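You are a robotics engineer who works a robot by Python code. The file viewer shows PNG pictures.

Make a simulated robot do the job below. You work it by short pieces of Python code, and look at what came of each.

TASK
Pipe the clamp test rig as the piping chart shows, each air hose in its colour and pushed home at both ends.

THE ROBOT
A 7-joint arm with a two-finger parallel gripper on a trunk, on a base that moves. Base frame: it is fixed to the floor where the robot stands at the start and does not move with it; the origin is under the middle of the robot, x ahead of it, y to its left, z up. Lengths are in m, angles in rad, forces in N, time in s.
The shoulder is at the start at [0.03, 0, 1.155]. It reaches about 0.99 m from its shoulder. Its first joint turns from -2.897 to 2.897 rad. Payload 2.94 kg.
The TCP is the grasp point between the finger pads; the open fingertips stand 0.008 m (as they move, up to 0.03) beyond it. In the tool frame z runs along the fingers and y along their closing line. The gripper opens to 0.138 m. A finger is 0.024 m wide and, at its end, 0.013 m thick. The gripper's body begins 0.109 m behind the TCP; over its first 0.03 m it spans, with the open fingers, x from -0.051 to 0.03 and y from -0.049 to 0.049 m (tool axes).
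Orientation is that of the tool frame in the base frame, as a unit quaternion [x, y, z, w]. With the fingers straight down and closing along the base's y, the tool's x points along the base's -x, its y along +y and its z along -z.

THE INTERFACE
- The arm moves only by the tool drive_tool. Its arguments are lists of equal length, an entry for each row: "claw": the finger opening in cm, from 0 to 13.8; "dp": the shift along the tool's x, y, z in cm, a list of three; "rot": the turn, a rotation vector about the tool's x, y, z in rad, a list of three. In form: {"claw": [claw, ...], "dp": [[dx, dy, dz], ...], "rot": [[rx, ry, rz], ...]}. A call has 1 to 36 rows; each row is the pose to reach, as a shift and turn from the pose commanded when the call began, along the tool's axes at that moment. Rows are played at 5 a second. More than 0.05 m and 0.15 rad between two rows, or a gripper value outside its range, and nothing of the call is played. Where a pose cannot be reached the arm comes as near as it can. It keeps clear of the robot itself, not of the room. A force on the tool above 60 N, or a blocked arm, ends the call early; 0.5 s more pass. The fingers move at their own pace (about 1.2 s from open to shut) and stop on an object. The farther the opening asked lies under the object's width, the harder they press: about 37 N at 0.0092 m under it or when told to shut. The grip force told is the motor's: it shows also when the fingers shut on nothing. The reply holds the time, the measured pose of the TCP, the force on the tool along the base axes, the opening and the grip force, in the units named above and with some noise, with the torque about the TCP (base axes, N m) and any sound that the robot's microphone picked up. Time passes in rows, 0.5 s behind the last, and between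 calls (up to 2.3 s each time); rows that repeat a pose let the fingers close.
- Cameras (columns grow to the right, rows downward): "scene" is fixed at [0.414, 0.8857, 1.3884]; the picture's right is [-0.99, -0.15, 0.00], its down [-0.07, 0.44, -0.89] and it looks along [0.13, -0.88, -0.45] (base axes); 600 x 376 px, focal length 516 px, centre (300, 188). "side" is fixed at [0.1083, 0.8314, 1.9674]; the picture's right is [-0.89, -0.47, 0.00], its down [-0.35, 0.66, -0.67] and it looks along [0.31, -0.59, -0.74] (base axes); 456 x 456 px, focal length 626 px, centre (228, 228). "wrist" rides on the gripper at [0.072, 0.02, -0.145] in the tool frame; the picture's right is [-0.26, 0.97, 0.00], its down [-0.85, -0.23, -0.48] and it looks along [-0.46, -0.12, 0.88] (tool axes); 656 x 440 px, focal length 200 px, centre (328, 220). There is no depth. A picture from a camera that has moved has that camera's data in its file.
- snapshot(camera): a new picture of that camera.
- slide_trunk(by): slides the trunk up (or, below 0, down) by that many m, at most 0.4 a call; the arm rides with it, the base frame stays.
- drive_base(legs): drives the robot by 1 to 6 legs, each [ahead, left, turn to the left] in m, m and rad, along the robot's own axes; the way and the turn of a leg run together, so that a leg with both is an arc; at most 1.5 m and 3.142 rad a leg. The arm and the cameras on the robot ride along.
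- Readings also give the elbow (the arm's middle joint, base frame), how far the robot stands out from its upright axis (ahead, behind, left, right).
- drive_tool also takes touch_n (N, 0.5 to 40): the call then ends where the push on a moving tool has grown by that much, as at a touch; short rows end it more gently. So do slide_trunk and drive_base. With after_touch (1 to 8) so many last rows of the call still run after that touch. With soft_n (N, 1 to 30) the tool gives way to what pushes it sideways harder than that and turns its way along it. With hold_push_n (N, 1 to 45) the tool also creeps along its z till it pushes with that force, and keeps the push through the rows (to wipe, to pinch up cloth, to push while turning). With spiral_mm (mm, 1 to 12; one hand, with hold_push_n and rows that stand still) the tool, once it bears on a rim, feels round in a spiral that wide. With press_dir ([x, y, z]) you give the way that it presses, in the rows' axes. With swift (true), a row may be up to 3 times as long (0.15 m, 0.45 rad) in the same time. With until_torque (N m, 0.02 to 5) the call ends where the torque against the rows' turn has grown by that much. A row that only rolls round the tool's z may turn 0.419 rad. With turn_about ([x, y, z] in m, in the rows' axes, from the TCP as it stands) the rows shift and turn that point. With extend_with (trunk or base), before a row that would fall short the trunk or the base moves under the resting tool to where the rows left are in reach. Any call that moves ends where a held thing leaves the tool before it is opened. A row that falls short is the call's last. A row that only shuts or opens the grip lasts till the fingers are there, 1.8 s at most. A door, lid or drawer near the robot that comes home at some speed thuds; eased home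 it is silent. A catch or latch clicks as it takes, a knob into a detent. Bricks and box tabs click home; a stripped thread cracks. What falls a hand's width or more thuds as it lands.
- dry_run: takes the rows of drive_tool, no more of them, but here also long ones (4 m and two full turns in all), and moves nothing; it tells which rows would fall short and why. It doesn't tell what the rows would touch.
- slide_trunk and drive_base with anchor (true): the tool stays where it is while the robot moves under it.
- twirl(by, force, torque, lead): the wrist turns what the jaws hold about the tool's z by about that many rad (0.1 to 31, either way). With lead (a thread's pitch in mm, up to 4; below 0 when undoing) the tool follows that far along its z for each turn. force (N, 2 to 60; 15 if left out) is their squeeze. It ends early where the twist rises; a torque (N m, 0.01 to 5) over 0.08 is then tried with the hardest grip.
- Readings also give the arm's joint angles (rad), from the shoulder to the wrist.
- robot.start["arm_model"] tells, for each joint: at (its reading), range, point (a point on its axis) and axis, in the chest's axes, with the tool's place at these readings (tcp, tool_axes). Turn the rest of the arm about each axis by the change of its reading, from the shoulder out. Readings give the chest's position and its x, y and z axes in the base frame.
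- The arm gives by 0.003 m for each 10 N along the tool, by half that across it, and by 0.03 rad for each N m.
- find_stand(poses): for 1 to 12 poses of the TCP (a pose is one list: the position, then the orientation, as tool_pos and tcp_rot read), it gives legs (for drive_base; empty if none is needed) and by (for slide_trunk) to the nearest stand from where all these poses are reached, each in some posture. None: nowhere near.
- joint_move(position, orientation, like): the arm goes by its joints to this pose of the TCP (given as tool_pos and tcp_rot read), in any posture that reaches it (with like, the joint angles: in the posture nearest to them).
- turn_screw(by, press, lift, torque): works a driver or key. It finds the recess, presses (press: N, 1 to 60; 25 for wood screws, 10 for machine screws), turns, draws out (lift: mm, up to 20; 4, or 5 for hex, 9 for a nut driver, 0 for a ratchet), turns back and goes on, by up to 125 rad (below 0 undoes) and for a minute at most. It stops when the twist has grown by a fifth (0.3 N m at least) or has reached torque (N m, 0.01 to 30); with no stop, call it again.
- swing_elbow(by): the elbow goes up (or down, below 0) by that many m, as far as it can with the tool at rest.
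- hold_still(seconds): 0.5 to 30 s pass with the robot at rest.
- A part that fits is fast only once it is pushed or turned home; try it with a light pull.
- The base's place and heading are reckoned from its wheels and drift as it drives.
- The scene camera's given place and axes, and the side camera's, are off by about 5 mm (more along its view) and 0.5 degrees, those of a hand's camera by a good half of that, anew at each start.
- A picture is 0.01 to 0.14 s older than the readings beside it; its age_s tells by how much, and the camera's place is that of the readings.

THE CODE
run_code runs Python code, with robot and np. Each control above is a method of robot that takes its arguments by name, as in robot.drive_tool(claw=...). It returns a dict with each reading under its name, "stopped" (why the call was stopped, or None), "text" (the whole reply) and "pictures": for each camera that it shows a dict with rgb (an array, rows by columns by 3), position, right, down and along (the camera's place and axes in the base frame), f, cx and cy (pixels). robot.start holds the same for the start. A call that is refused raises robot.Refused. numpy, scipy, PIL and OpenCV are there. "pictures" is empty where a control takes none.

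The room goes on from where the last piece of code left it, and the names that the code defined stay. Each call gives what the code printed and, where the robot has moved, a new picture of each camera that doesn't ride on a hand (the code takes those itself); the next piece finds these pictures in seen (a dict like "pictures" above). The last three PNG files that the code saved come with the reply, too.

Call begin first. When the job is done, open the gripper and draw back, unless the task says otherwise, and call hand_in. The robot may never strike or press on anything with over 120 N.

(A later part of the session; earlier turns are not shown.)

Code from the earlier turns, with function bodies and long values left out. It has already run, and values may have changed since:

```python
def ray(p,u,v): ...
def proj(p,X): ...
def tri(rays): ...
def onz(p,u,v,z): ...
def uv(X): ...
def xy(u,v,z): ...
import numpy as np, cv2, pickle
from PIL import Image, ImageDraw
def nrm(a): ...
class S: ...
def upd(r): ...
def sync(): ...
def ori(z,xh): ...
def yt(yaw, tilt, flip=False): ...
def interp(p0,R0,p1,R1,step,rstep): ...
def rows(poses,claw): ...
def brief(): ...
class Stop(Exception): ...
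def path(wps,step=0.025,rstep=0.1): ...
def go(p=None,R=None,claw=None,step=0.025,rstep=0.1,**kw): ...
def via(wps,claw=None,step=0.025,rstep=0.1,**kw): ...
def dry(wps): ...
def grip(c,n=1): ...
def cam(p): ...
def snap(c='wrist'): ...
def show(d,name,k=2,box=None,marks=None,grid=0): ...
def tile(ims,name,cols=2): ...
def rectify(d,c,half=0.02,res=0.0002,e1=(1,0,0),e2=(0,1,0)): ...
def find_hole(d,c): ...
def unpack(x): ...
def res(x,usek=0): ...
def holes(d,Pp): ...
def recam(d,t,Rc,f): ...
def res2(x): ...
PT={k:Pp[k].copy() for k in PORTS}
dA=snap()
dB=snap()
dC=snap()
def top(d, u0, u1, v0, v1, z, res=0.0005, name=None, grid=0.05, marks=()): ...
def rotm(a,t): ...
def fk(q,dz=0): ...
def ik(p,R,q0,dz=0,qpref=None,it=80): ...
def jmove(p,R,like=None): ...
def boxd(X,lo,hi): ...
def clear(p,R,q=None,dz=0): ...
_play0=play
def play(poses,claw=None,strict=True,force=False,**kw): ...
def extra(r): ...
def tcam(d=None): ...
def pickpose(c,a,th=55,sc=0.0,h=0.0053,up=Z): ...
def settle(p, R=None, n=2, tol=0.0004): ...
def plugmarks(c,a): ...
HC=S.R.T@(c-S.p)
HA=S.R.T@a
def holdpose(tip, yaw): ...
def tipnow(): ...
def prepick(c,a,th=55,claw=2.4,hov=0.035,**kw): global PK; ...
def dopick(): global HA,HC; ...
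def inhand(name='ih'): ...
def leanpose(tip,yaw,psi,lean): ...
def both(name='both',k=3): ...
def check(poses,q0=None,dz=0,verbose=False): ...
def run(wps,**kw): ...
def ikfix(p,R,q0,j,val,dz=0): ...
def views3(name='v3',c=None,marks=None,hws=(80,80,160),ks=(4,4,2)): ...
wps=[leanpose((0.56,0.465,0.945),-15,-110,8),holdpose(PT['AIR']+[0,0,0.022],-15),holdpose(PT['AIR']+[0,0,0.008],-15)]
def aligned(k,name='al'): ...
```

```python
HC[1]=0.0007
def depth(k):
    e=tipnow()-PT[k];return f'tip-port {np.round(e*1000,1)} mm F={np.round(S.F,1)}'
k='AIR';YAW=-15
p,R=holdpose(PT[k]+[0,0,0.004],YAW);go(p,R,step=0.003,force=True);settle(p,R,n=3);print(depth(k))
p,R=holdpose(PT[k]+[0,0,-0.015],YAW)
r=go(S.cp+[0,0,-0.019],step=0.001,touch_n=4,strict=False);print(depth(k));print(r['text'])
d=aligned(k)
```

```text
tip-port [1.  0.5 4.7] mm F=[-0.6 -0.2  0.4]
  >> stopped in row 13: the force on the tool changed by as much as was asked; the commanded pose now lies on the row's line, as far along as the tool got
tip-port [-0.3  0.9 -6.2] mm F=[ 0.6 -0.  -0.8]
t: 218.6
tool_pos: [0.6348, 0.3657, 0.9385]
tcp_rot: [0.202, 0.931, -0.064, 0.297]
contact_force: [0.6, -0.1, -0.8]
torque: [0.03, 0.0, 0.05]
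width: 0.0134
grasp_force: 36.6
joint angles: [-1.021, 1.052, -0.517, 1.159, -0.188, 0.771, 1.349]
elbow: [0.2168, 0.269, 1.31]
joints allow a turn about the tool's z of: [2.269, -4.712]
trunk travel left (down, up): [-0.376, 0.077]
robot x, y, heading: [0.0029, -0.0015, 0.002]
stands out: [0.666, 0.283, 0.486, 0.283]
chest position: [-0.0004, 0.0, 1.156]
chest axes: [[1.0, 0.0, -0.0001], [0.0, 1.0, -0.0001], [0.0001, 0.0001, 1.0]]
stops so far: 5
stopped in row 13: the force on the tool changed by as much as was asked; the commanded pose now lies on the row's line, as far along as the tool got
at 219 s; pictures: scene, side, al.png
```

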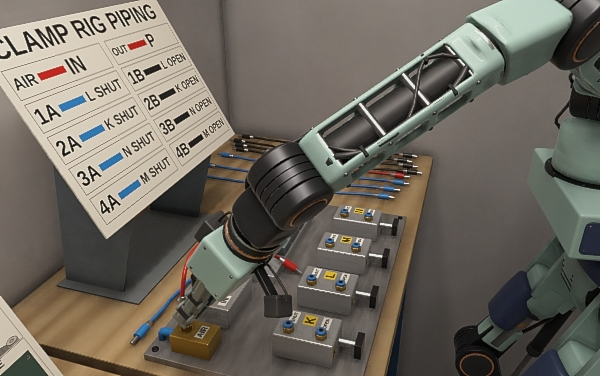

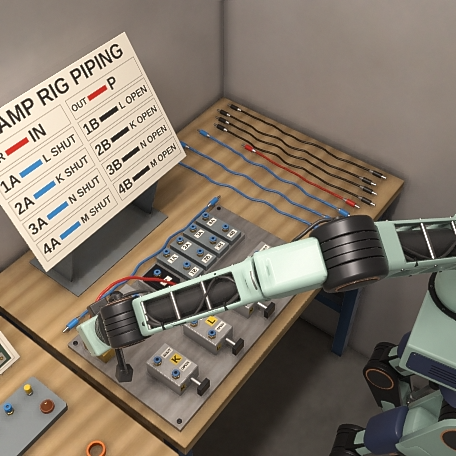

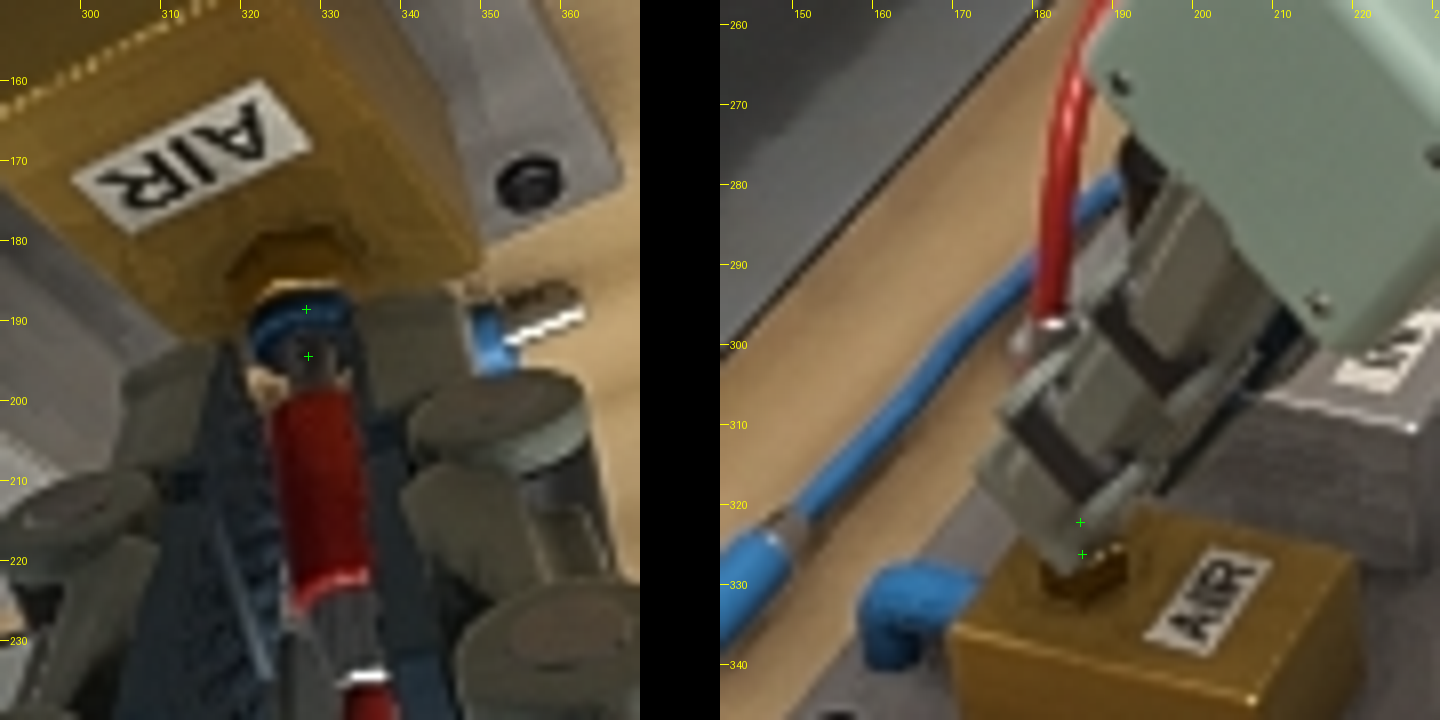

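```python
for i in range(12):
    r=upd(robot.drive_tool(**rows([(S.cp+[0,0,-0.0012],S.cR)]*3,0.0)));S.cp=S.cp+[0,0,-0.0012]
    print(i,depth(k),r.get('mean force'),extra(r))
    if r['stopped'] or S.F[2]>24: break
d=aligned(k)
```

```text
0 tip-port [-0.3  1.  -6.2] mm F=[2.  0.5 2. ] [0.19, 0.92, 1.88] 
1 tip-port [-0.2  0.9 -6.2] mm F=[2.3 1.7 2.6] [1.96, 1.36, 3.4] 
2 tip-port [-0.3  0.8 -6.5] mm F=[-0.2  0.4  3.8] [0.23, 1.48, 4.43] 
3 tip-port [ 0.8  0.9 -9.1] mm F=[0.9 0.6 4.2] [0.69, 0.57, 3.91] 
4 tip-port [ 0.7  0.9 -9.3] mm F=[-0.2  0.9  3.3] [0.22, 0.98, 3.41] 
5 tip-port [ 0.7  1.5 -8.8] mm F=[-1.2 -0.3  5. ] [-1.4, -0.21, 5.4] 
6 tip-port [ 0.6  1.4 -9.3] mm F=[-2.6 -0.6  7.2] [-2.44, -0.7, 7.03] 
7 tip-port [ -0.    2.4 -10.7] mm F=[-1.8  0.1  7.9] [-2.3, 0.66, 8.69] 
8 tip-port [  0.    2.5 -11.1] mm F=[-3.   1.7 10. ] [-3.11, 1.73, 10.26] 
9 tip-port [  0.1   2.5 -11.2] mm F=[-1.2  0.9 10.1] [-0.74, 1.18, 9.96] 
10 tip-port [  0.1   0.4 -10.4] mm F=[-0.6  1.4 11.2] [-0.75, 0.86, 11.1] 
11 tip-port [  1.1   0.9 -11.1] mm F=[-1.5  0.5 14.4] [-1.35, -0.16, 14.26]
at 227 s; pictures: scene, side, al.png
```

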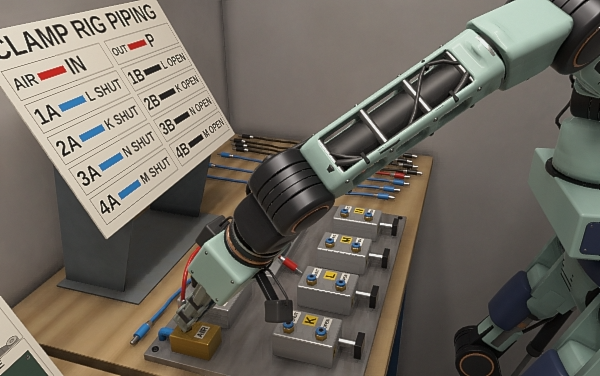

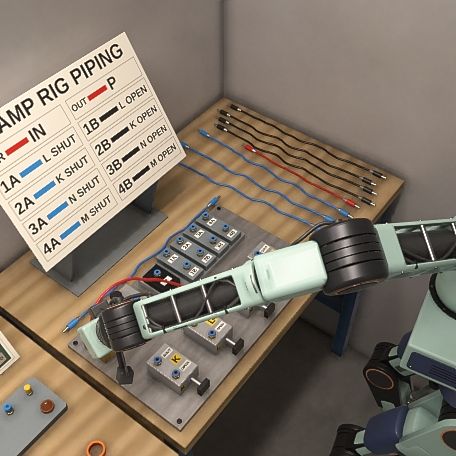

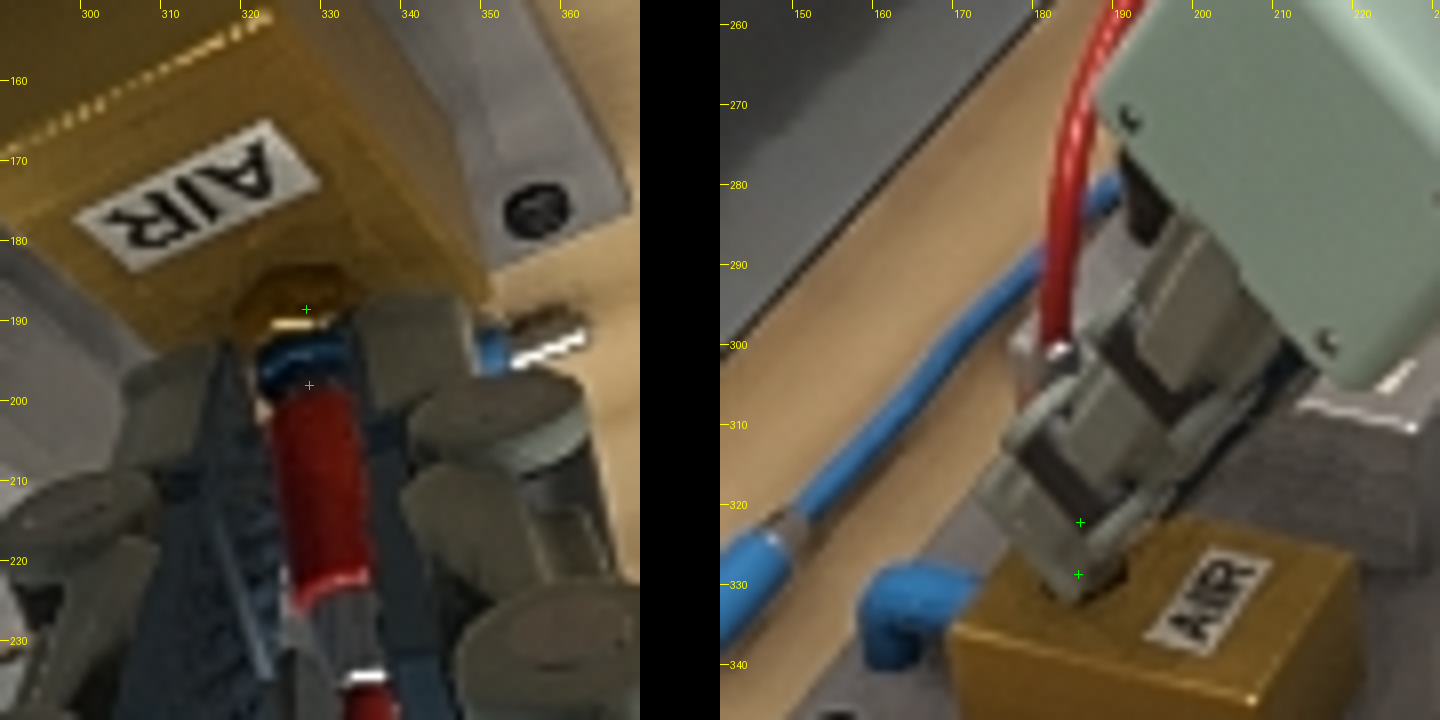

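```python
def depth(k):
    e=tipnow()-PT[k];a=S.R@nrm(HA);return f'tip-port {np.round(e*1000,1)} mm axis {np.round(np.rad2deg(a[:2]),1)} F={np.round(S.F,1)}'
print(depth(k))
for i in range(8):
    r=upd(robot.drive_tool(**rows([(S.cp+[0,0,-0.0015],S.cR)]*3,0.0)));S.cp=S.cp+[0,0,-0.0015]
    print(i,depth(k),r.get('mean force'),extra(r))
    if r['stopped'] or S.F[2]>24 or extra(r): break
d=aligned(k)
```

```text
tip-port [  1.1   0.9 -11.1] mm axis [ 0.5 -0. ] F=[-1.5  0.5 14.4]
0 tip-port [  1.2   0.9 -11.4] mm axis [ 0.6 -0. ] F=[-2.6 -0.  14.9] [-1.26, 0.05, 15.35] 
1 tip-port [ -0.5   2.3 -16. ] mm axis [0.3 0.1] F=[-0.6 -0.1 12. ] [-1.42, 0.65, 12.2] heard: snap
at 228 s; pictures: scene, side, al.png
```

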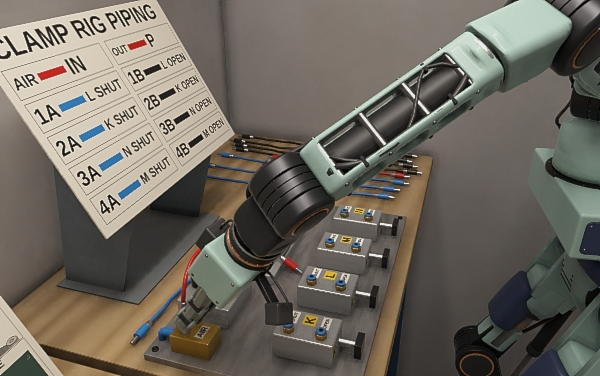

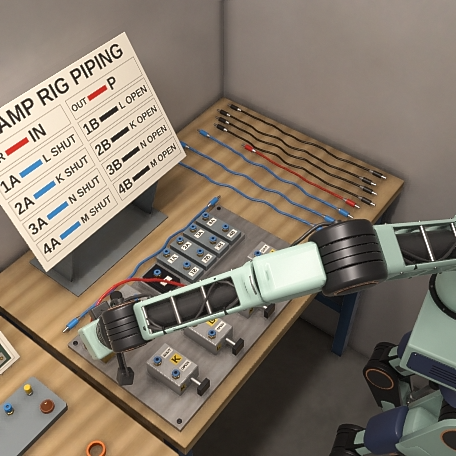

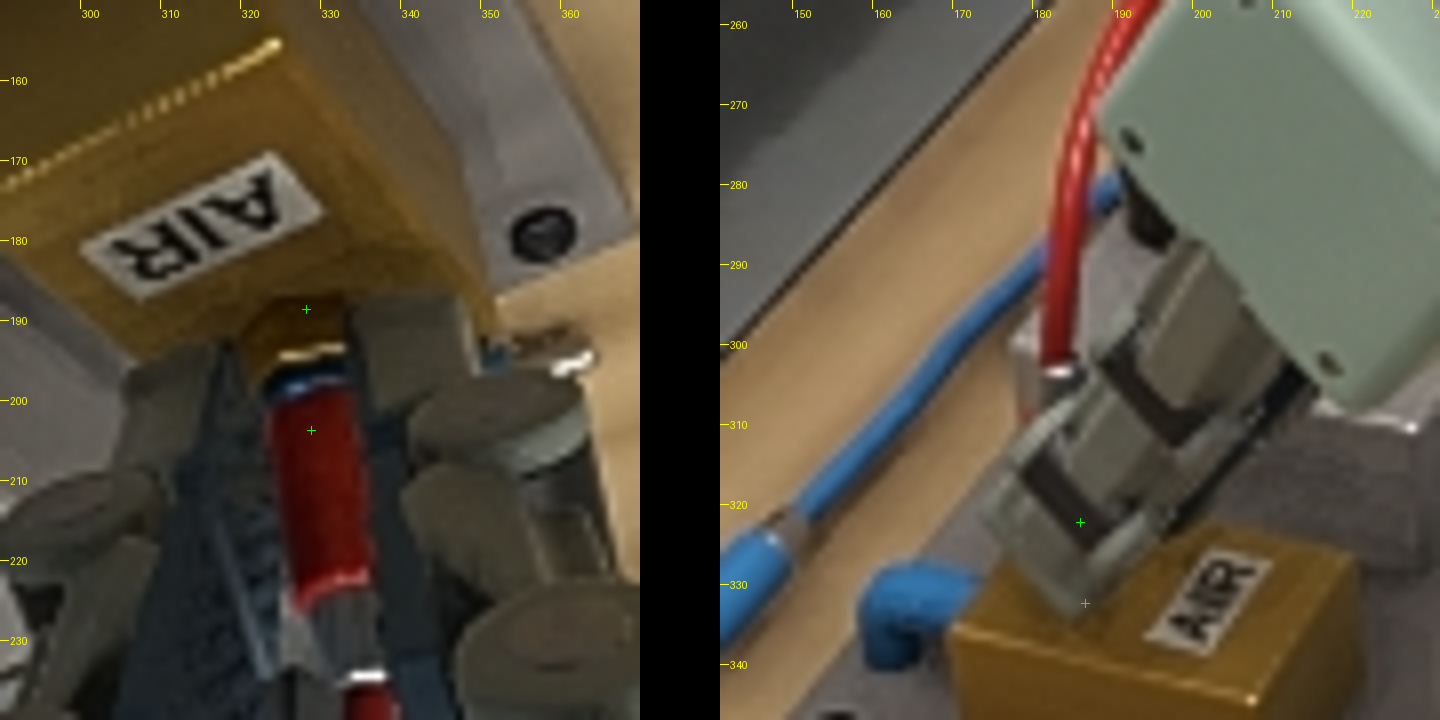

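```python
def nudge(dz,n=3):
    r=upd(robot.drive_tool(**rows([(S.cp+[0,0,dz],S.cR)]*n,0.0)));S.cp=S.cp+[0,0,dz]
    if r['stopped']: sync()
    return r
for i in range(2):
    r=nudge(-0.002);print(depth(k),r.get('mean force'),extra(r))
print('cmd-meas',S.cp-S.p)
r=nudge((S.p-S.cp)[2]);print(depth(k),r.get('mean force'),extra(r))
for i in range(4):
    r=nudge(0.002);print(depth(k),r.get('mean force'),extra(r))
    if r['mean force'][2]<-3.5: break
r=nudge((S.p-S.cp)[2]);print(depth(k),r.get('mean force'),extra(r))
_play0([(S.cp,S.cR)]*3,2.4);sync();print(brief())
go(S.cp-S.cR[:,2]*0.05,step=0.01,force=True)
d=snap();show(d,'w',2,grid=20)
```

```text
tip-port [ -0.5   2.1 -16.2] mm axis [ 0.5 -0.1] F=[-4.  -0.7 15.7] [-3.24, 0.25, 15.85] 
tip-port [ -0.5   2.2 -16.2] mm axis [ 0.5 -0.1] F=[-5.1 -0.  17.6] [-4.34, 0.38, 17.9] 
cmd-meas [ 0.0004 -0.0014 -0.0113]
tip-port [ -0.6   2.2 -16.1] mm axis [-0.3 -0.2] F=[-1.4 -0.   0.4] [-1.32, 0.27, 1.6] 
tip-port [ -0.6   2.2 -16.1] mm axis [-0.6 -0.1] F=[-3.3 -0.8 -2.2] [-2.22, -0.41, -2.03] 
tip-port [ -0.6   2.2 -16. ] mm axis [-0.6  0. ] F=[-2.1  1.9 -7.2] [-0.9, 2.19, -6.42] 
tip-port [ -0.7   2.2 -16.1] mm axis [-0.7 -0. ] F=[-5.  -1.6 -2.6] [-4.93, -0.07, -3.01] 
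p=[0.5686 0.4626 0.9289] w=0.0237 g=0.0 F=[-0.4 -0.5  0.3] q=[-1.    1.07 -0.5   1.14 -0.18  0.78  1.34]
at 235 s; pictures: scene, side, w.png
```

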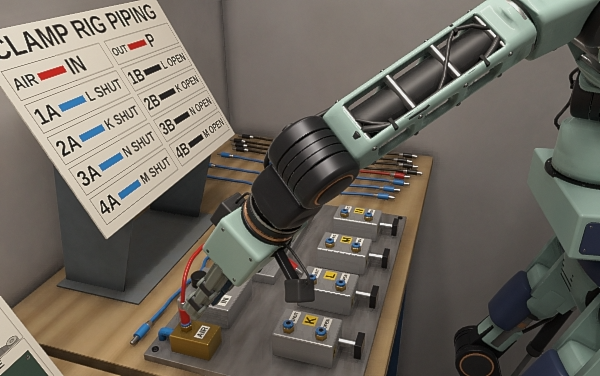

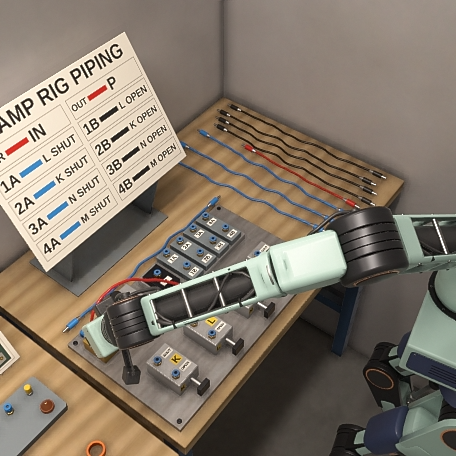

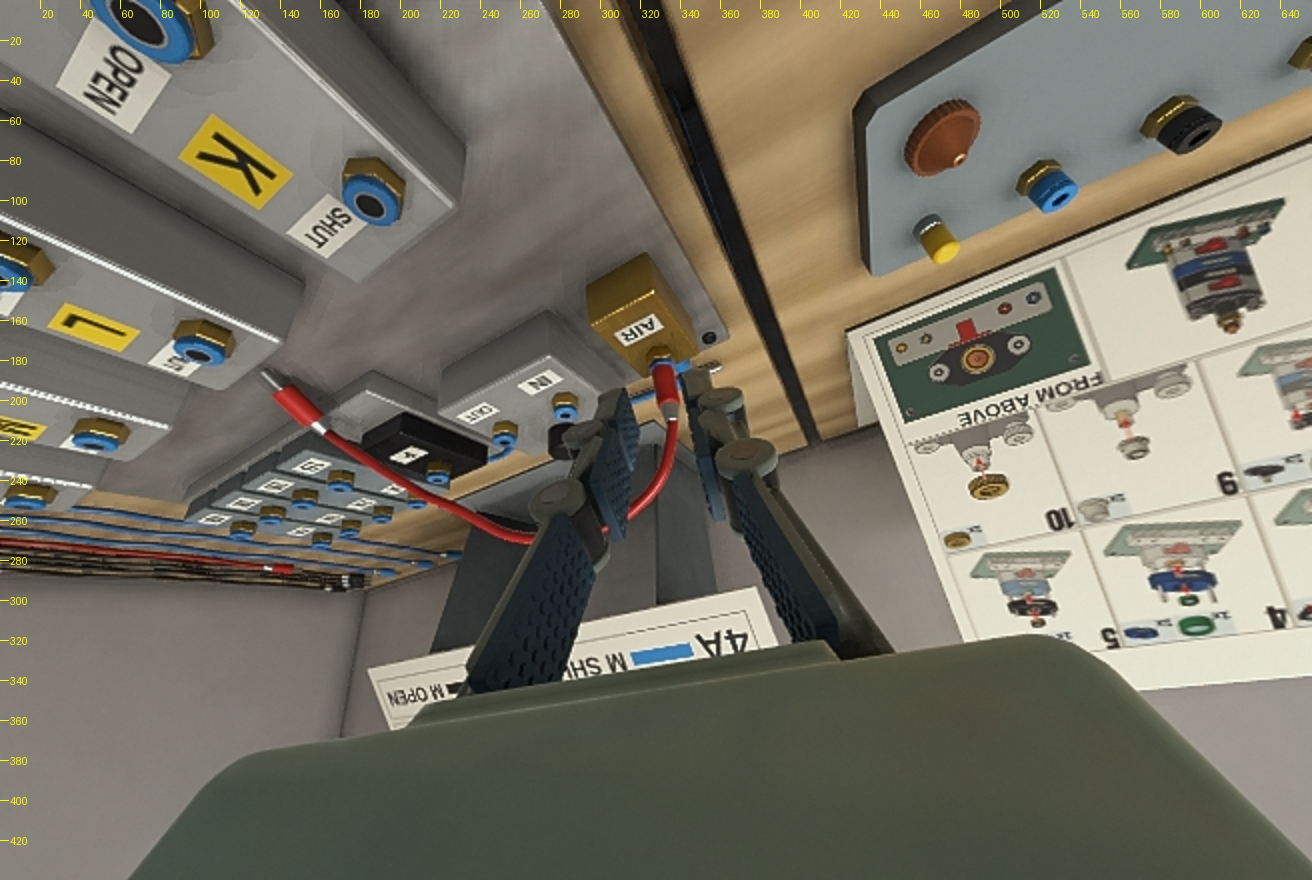

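```python
from scipy.spatial import ConvexHull
from scipy.optimize import minimize
def cmask(rgb,col):
    f=rgb.astype(float);r,g,b=f[...,0],f[...,1],f[...,2];s=r+g+b+20
    if col=='red': m=((r-g)/s-0.20)/0.12
    elif col=='blue': m=((b-r)/s-0.10)/0.16
    else: m=(68-np.maximum(r,np.maximum(g,b)))/30
    return np.clip(m+0.5,0,1)
_th=np.linspace(0,2*np.pi,20,endpoint=False)
def cylpts(c,a,s0=-0.012,s1=0.012,r=0.0063):
    a=nrm(a);e1=nrm(np.cross(a,[0.3,0.5,0.81]));e2=np.cross(a,e1)
    ring=r*(np.cos(_th)[:,None]*e1+np.sin(_th)[:,None]*e2)
    return np.vstack([c+a*s0+ring,c+a*s1+ring])
def fitplug(ds,c0,a0,col,flat=None,pad=14):
    c0=np.asarray(c0,float);a0=nrm(a0);e1=nrm(np.cross(a0,[0.02,0.01,1]));e2=np.cross(a0,e1);pre=[]
    for d in ds:
        q=proj(d,cylpts(c0,a0));lo=np.maximum(0,np.floor(q.min(0)-pad)).astype(int);hi=np.minimum(d['rgb'].shape[1::-1],np.ceil(q.max(0)+pad)).astype(int)
        m=cmask(d['rgb'][lo[1]:hi[1],lo[0]:hi[0]],col);gx,gy=np.meshgrid(np.arange(lo[0],hi[0])+0.5,np.arange(lo[1],hi[1])+0.5)
        pre.append((d,np.stack([gx.ravel(),gy.ravel()],1),(2*m-1).ravel(),ConvexHull(q).volume))
    def un(x):
        c=c0+x[:3]*0.001;a=nrm(a0+0.05*(x[3]*e1+x[4]*e2))
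        if flat is not None: c[2]=flat;a[2]=0;a=nrm(a)
        return c,a
    def sc(x,sig):
        c,a=un(x);P=cylpts(c,a);o=[]
        for d,G,m,ar in pre:
            eq=ConvexHull(proj(d,P)).equations;sd=(G@eq[:,:2].T+eq[:,2]).max(1)
            o.append((m/(1+np.exp(np.clip(sd/sig,-30,30)))).sum()/ar)
        return np.array(o)
    x=np.zeros(5)
    for sig,st in ((1.0,3),(0.4,1)):
        x=minimize(lambda x:-sc(x,sig).sum()+1e-5*x@x,x,method='Nelder-Mead',options=dict(initial_simplex=np.vstack([x,x+st*np.eye(5)]),xatol=0.03,fatol=1e-4,maxfev=900)).x
    c,a=un(x);print('fit c',c,'a',a,'head',round(np.rad2deg(np.arctan2(a[1],a[0])),1),'dip',round(np.rad2deg(np.arcsin(-a[2])),1),'score',np.round(sc(x,0.4),2))
    return c,a
def showfit(ds,c,a,name='fit',hw=40,k=6):
    ims=[]
    for d in ds:
        q=np.round(proj(d,c));box=(q[0]-hw,q[1]-hw,q[0]+hw,q[1]+hw);im=show(d,None,k,box,proj(d,plugmarks(c,a)),grid=10);dr=ImageDraw.Draw(im)
        P=proj(d,cylpts(np.asarray(c),a));H=(P[ConvexHull(P).vertices]-box[:2])*k
        dr.line([tuple(h) for h in H]+[tuple(H[0])],fill=(255,255,0));ims.append(im)
    tile(ims,name,min(4,len(ims)))
def look(campos,yaw=0,tilt=0,claw=None):
    R=yt(yaw,tilt);p=np.asarray(campos,float)-R@S.HE[0]
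    go(p,R,claw=claw);upd(robot.hold_still(seconds=0.5));return snap()
go(S.cp+[-0.03,0,0.05])
d1=look((0.44,0.30,1.17),0,0);d2=look((0.47,0.17,1.15),0,0);d3=snap('scene')
tile([show(d1,None,3,(200,30,460,260),grid=20),show(d2,None,3,(250,30,560,260),grid=20)],'t')
c,a=fitplug([d1,d2,d3],(0.497,0.268,0.878),(-0.7,-0.5,-0.5),'red');showfit([d1,d2,d3],c,a)
```

```text
fit c [0.5045 0.247  0.8789] a [-0.8546  0.045  -0.5173] head 177.0 dip 31.2 score [0.59 0.54 0.72]
at 241 s; pictures: scene, side, t.png, fit.png
```

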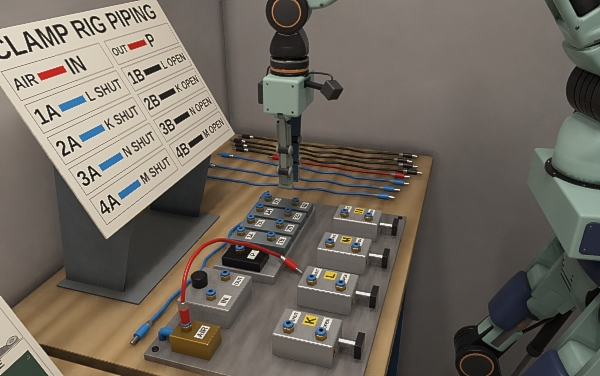

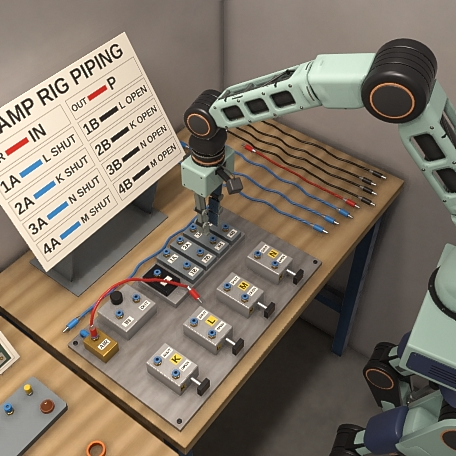

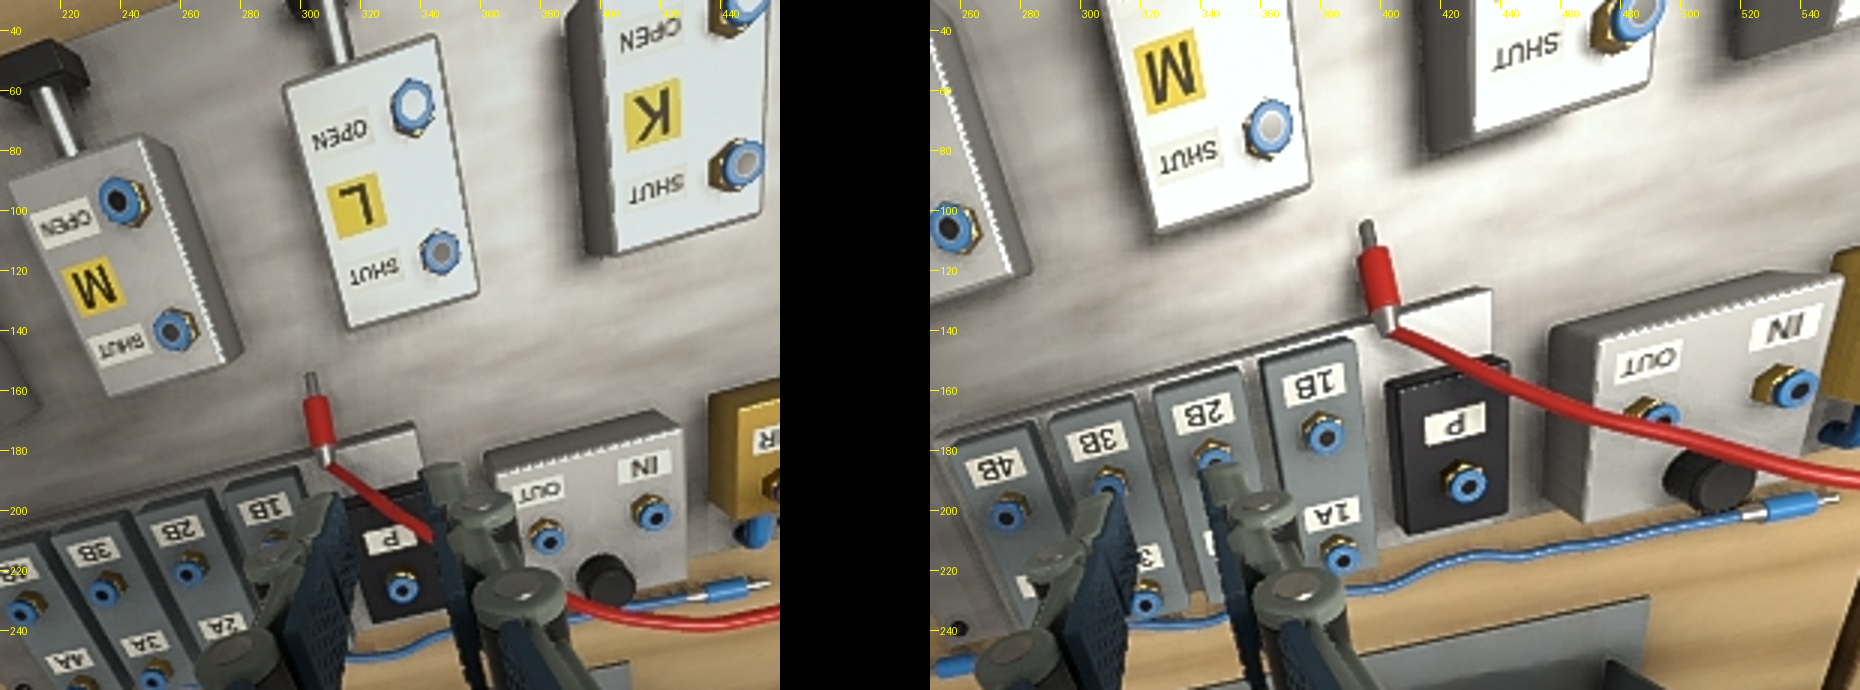

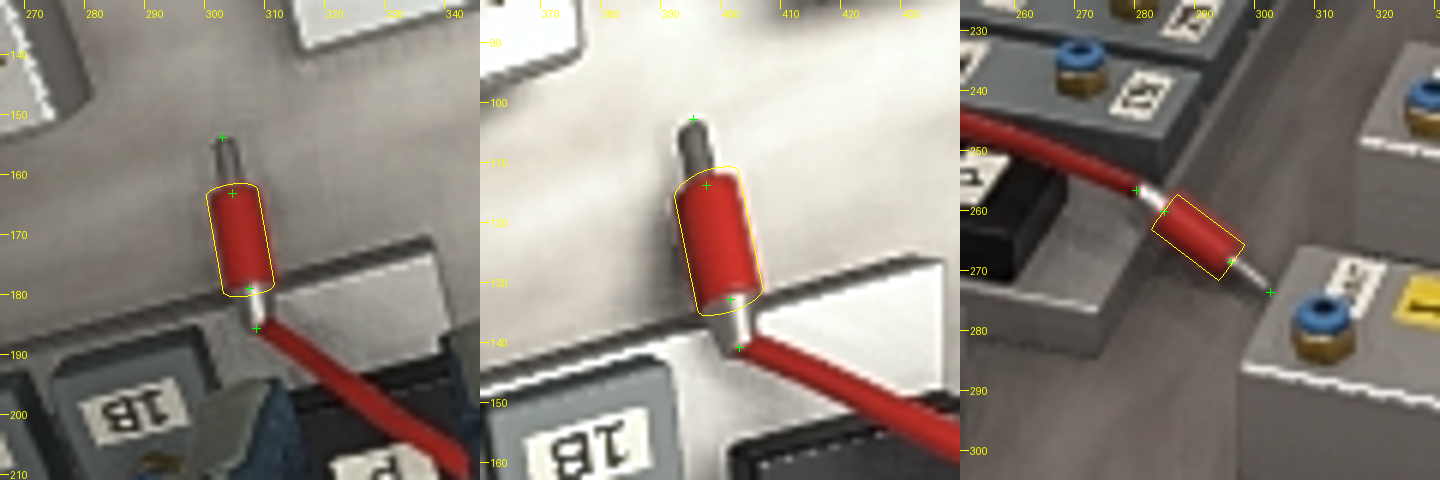

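```python
def prepick(c,a,th=55,claw=2.6,hov=0.035,go_kw={},**kw):
    global PK
    p,R=pickpose(c,a,th,**kw);PK=(np.array(c,float),nrm(a),p,R)
    go(p+[0,0,hov],R,claw=claw,**go_kw);upd(robot.hold_still(seconds=0.5));print(brief())
    return snap()
p,R=pickpose(c,a,55,h=0.0065);check(path([(p+[0,0,0.08],R),(p,R)]),verbose=True)
go(p+[0,0,0.08],R,claw=2.6)
d4=prepick(c,a,h=0.0065);d5=snap('scene');d6=snap('side')
c,a=fitplug([d1,d2,d3,d4],c,a,'red');showfit([d4,d5,d6],c,a)
```

```text
chk {'chart': 0.046, 'rig': 0.004} err 0.0 minJ6 1.1 minJ2 0.62 lim 0.5 elbow v 0.1 q [-0.29  1.02 -0.12  1.15  0.27  1.37  0.31]
p=[0.5077 0.246  0.9358] w=0.0256 g=0.0 F=[0.3 0.5 0.6] q=[-0.28  0.95 -0.11  1.17  0.26  1.41  0.32]
fit c [0.5044 0.2472 0.8786] a [-0.6764  0.0068 -0.7365] head 179.4 dip 47.4 score [0.64 0.58 0.71 0.57]
at 244 s; pictures: scene, side, fit.png
```

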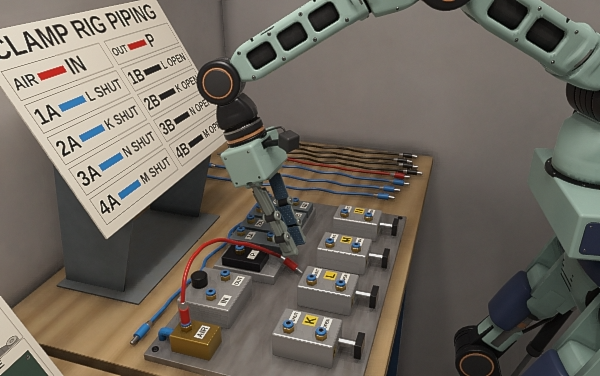

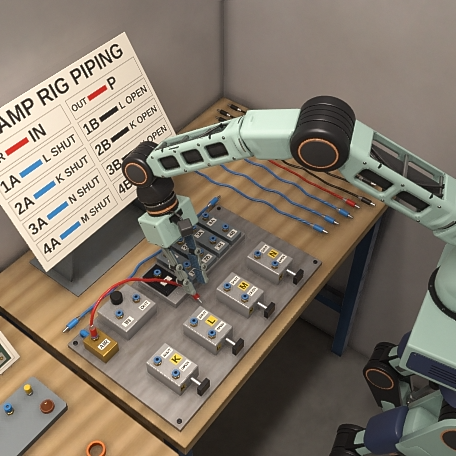

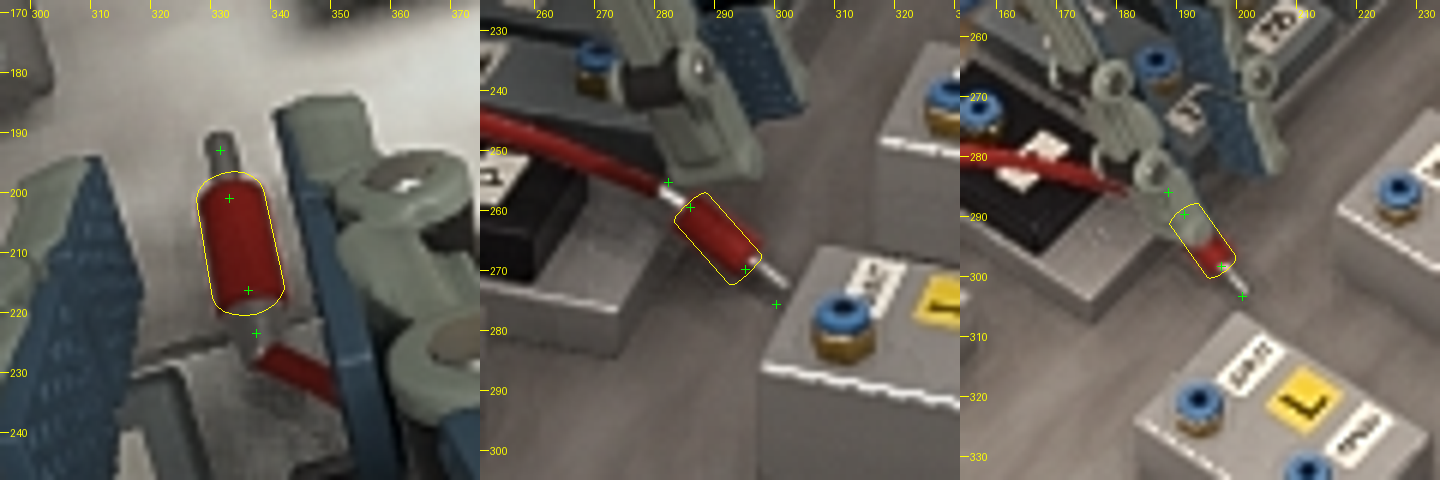

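```python
SL=dict(r=0.0061,h=0.012)
def fitplug(ds,c0,a0,col,flat=None,pad=14,quiet=False):
    c0=np.asarray(c0,float);a0=nrm(a0);e1=nrm(np.cross(a0,[0.02,0.01,1]));e2=np.cross(a0,e1);pre=[];r,h=SL['r'],SL['h']
    for d in ds:
        q=proj(d,cylpts(c0,a0));lo=np.maximum(0,np.floor(q.min(0)-pad)).astype(int);hi=np.minimum(d['rgb'].shape[1::-1],np.ceil(q.max(0)+pad)).astype(int)
        m=cmask(d['rgb'][lo[1]:hi[1],lo[0]:hi[0]],col);gx,gy=np.meshgrid(np.arange(lo[0],hi[0])+0.5,np.arange(lo[1],hi[1])+0.5)
        pre.append((d,np.stack([gx.ravel(),gy.ravel()],1),m.ravel(),ConvexHull(q).volume))
    def un(x):
        c=c0+x[:3]*0.001;a=nrm(a0+0.05*(x[3]*e1+x[4]*e2))
        if flat is not None: c[2]=flat;a[2]=0;a=nrm(a)
        return c,a
    def sc(x,sig):
        c,a=un(x);P=cylpts(c,a,-h,h,r);o=[]
        Cn=np.vstack([cylpts(c,a,-h,-h,0.0052)[:20],cylpts(c,a,-0.022,-0.022,0.003)[:20]]);Np=cylpts(c,a,h,0.0255,0.0027)
        for d,G,m,ar in pre:
            def ins(P):
                eq=ConvexHull(proj(d,P)).equations;sd=(G@eq[:,:2].T+eq[:,2]).max(1);return 1/(1+np.exp(np.clip(sd/sig,-30,30)))
            s=ins(P);t=(d['position']-c)@a
            if t<-h: s=s*(1-ins(Cn))
            elif t>h: s=s*(1-ins(Np))
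            o.append(((2*m-s)*s).sum()/ar)
        return np.array(o)
    x=np.zeros(5)
    for sig,st in ((1.0,3),(0.35,1)):
        x=minimize(lambda x:-sc(x,sig).sum()+1e-5*x@x,x,method='Nelder-Mead',options=dict(initial_simplex=np.vstack([x,x+st*np.eye(5)]),xatol=0.03,fatol=1e-4,maxfev=700)).x
    c,a=un(x)
    if not quiet: print('fit c',c,'a',a,'head',round(np.rad2deg(np.arctan2(a[1],a[0])),1),'dip',round(np.rad2deg(np.arcsin(-a[2])),1),'score',np.round(sc(x,0.35),2))
    return c,a
c,a=PK[0],PK[1]
for sub in ([d1,d2,d3,d4],[d1,d2],[d3,d4],[d1,d2,d4]): c2,a2=fitplug(sub,c,a,'red')
for col,c0 in (('red',(0.3985,-0.058,0.858)),('blue',(0.394,-0.132,0.858)),('black',(0.369,-0.275,0.858))):
    fitplug([dA,dB,dC],c0,(-1,0,0),col,pad=6)
tp,e=tri([ray(d4,331.5,190),ray(d5,302.3,272.8),ray(d1,303.2,154),ray(d2,395.5,103)]);jn,e2=tri([ray(d4,338,228),ray(d5,280,256.3),ray(d1,309,184.5),ray(d2,403.5,140)]);print(tp,jn,np.linalg.norm(tp-jn),nrm(tp-jn),e,e2)
```

```text
fit c [0.5055 0.2471 0.8792] a [-0.848   0.0287 -0.5292] head 178.1 dip 32.0 score [0.81 0.77 0.94 0.68]
fit c [0.5055 0.2472 0.8771] a [-0.8469  0.0312 -0.5309] head 177.9 dip 32.1 score [0.83 0.79]
fit c [0.5057 0.2474 0.8801] a [-0.8602  0.03   -0.5091] head 178.0 dip 30.6 score [0.94 0.71]
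fit c [0.506  0.2473 0.8767] a [-0.8432  0.0341 -0.5364] head 177.7 dip 32.4 score [0.83 0.78 0.72]
fit c [ 0.3986 -0.0584  0.8584] a [-0.9991 -0.0402  0.0105] head -177.7 dip -0.6 score [0.9  0.89 0.89]
fit c [ 0.3936 -0.1326  0.8578] a [-0.9999  0.0028  0.0157] head 179.8 dip -0.9 score [0.96 0.97 0.94]
fit c [ 0.369  -0.2776  0.8569] a [-0.9994 -0.0173 -0.0305] head -179.0 dip 1.7 score [0.55 0.61 0.53]
[0.4829 0.2482 0.8666] [0.523  0.2463 0.8908] 0.04679493379172078 [-0.855   0.0417 -0.517 ] [0.0009979693233188546, 0.0005452162399195723, 0.0007267782744929164, 0.0007661870920857774] [0.0013285582324196886, 0.0010836164401823235, 0.0016399927067065718, 0.0007722320066717896]
at 244 s; pictures: none, as the robot has not moved
```

```python
def setpick(c,a,th=55,**kw):
    global PK
    p,R=pickpose(c,a,th,**kw);PK=(np.array(c,float),nrm(a),p,R)
def dopick():
    global HC,HA
    c,a,p,R=PK
    go(p+[0,0,0.012],R,force=True,step=0.012);settle(p+[0,0,0.012],R)
    r=go(S.cp-[0,0,0.0125],step=0.002,touch_n=3,strict=False);print('down',S.p-p)
    d=snap()
    _play0([(S.cp,S.cR)]*3,0.0);print(brief())
    HC=S.R.T@(c-S.p);HA=S.R.T@a;print('in hand',HC,HA);HC[1]=0.0007;HA[1]=0
    return show(tcam(d),None,8,(290,165,370,250),proj(tcam(),plugmarks(HC,HA)),grid=10)
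setpick((0.5050,0.2472,0.8783),(-0.852,0.033,-0.522),h=0.0065)
im0=dopick();im1=inhand(None)
go(S.cp+[0.005,0.02,0.05],step=0.01,force=True);im2=inhand(None);tile([im0,im1,im2],'ih',3)
```

```text
>> stopped in row 7: the force on the tool changed by as much as was asked; the commanded pose now lies on the row's line, as far along as the tool got
down [ 0.0015 -0.0003  0.0014]
p=[0.5092 0.2468 0.9023] w=0.0129 g=36.6 F=[ 0.4  0.3 -0.2] q=[-0.28  1.02 -0.11  1.14  0.26  1.37  0.3 ]
in hand [-0.0057  0.0002  0.0237] [ 0.5746 -0.0034  0.8184]
at 251 s; pictures: scene, side, ih.png
```

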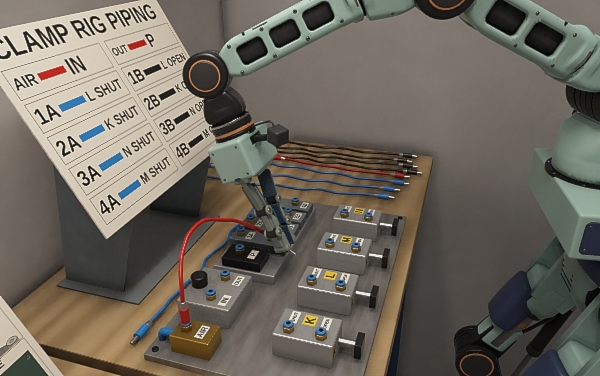

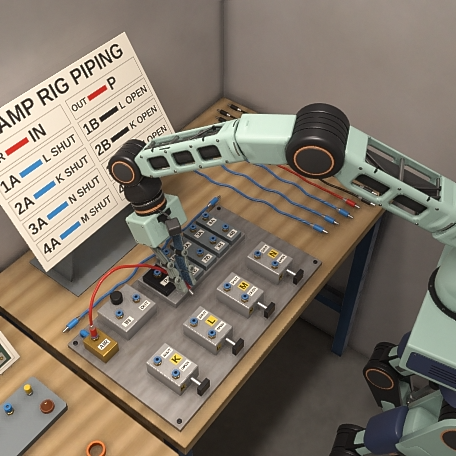

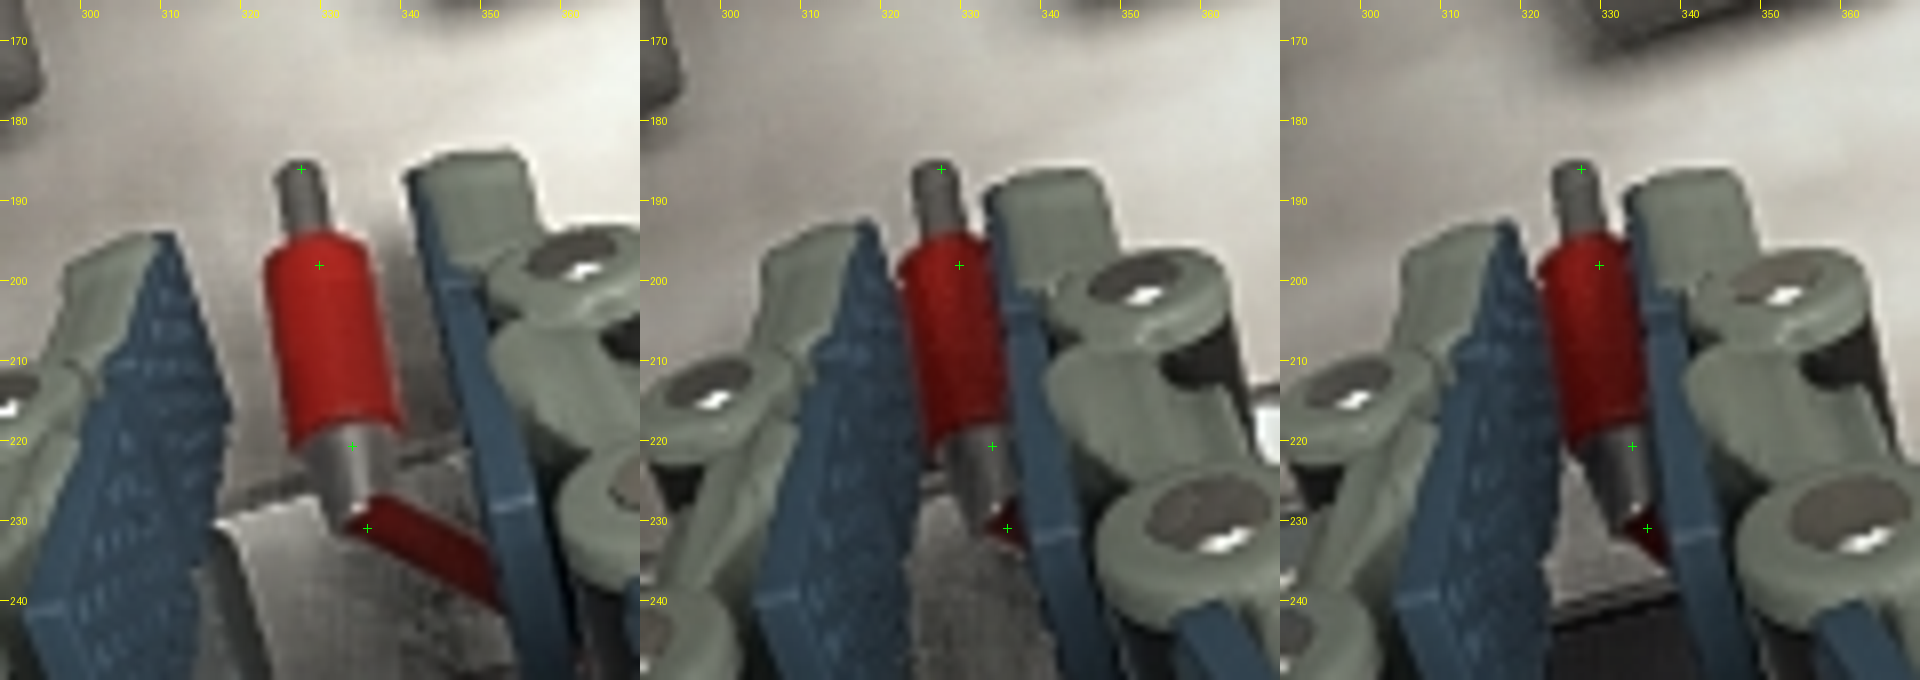

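```python
def fixhand(px):
    # shift the in-hand estimate across the view so that the tip mark lands on px
    global HC
    t=tcam();tip=HC+0.026*nrm(HA);dep=(tip-t['position'])@t['along'];o,dd=ray(t,*px);new=o+dd*dep/(dd@t['along']);HC=HC+new-tip;print('HC',HC)
fixhand((326.9,185.2))
k='IN';YAW=45
wps=[holdpose((0.52,0.32,0.955),20),holdpose(PT[k]+[0,0,0.03],YAW),holdpose(PT[k]+[0,0,0.006],YAW)]
run(wps,step=0.01,rstep=0.06);settle(*wps[-1]);print(depth(k))
d=aligned(k);both('b1',2)
```

```text
HC [-0.0047  0.0001  0.0241]
chk {'rig': 0.059} err 0.0 minJ6 0.08 minJ2 0.43 lim 0.49 elbow v 0.08 q [-0.15  0.67  0.32  1.77 -0.29  0.14 -0.01]
p=[0.5689 0.3775 0.9603] w=0.0129 g=36.9 F=[ 0.1 -0.5 -1. ] q=[-0.15  0.67  0.31  1.77 -0.28  0.13 -0.02] elbow [0.26 0.09 1.42]
tip-port [-0.5  1.5  6.8] mm axis [-0.2 -0.2] F=[0.8 0.3 0. ]
at 259 s; pictures: scene, side, al.png, b1.png
```

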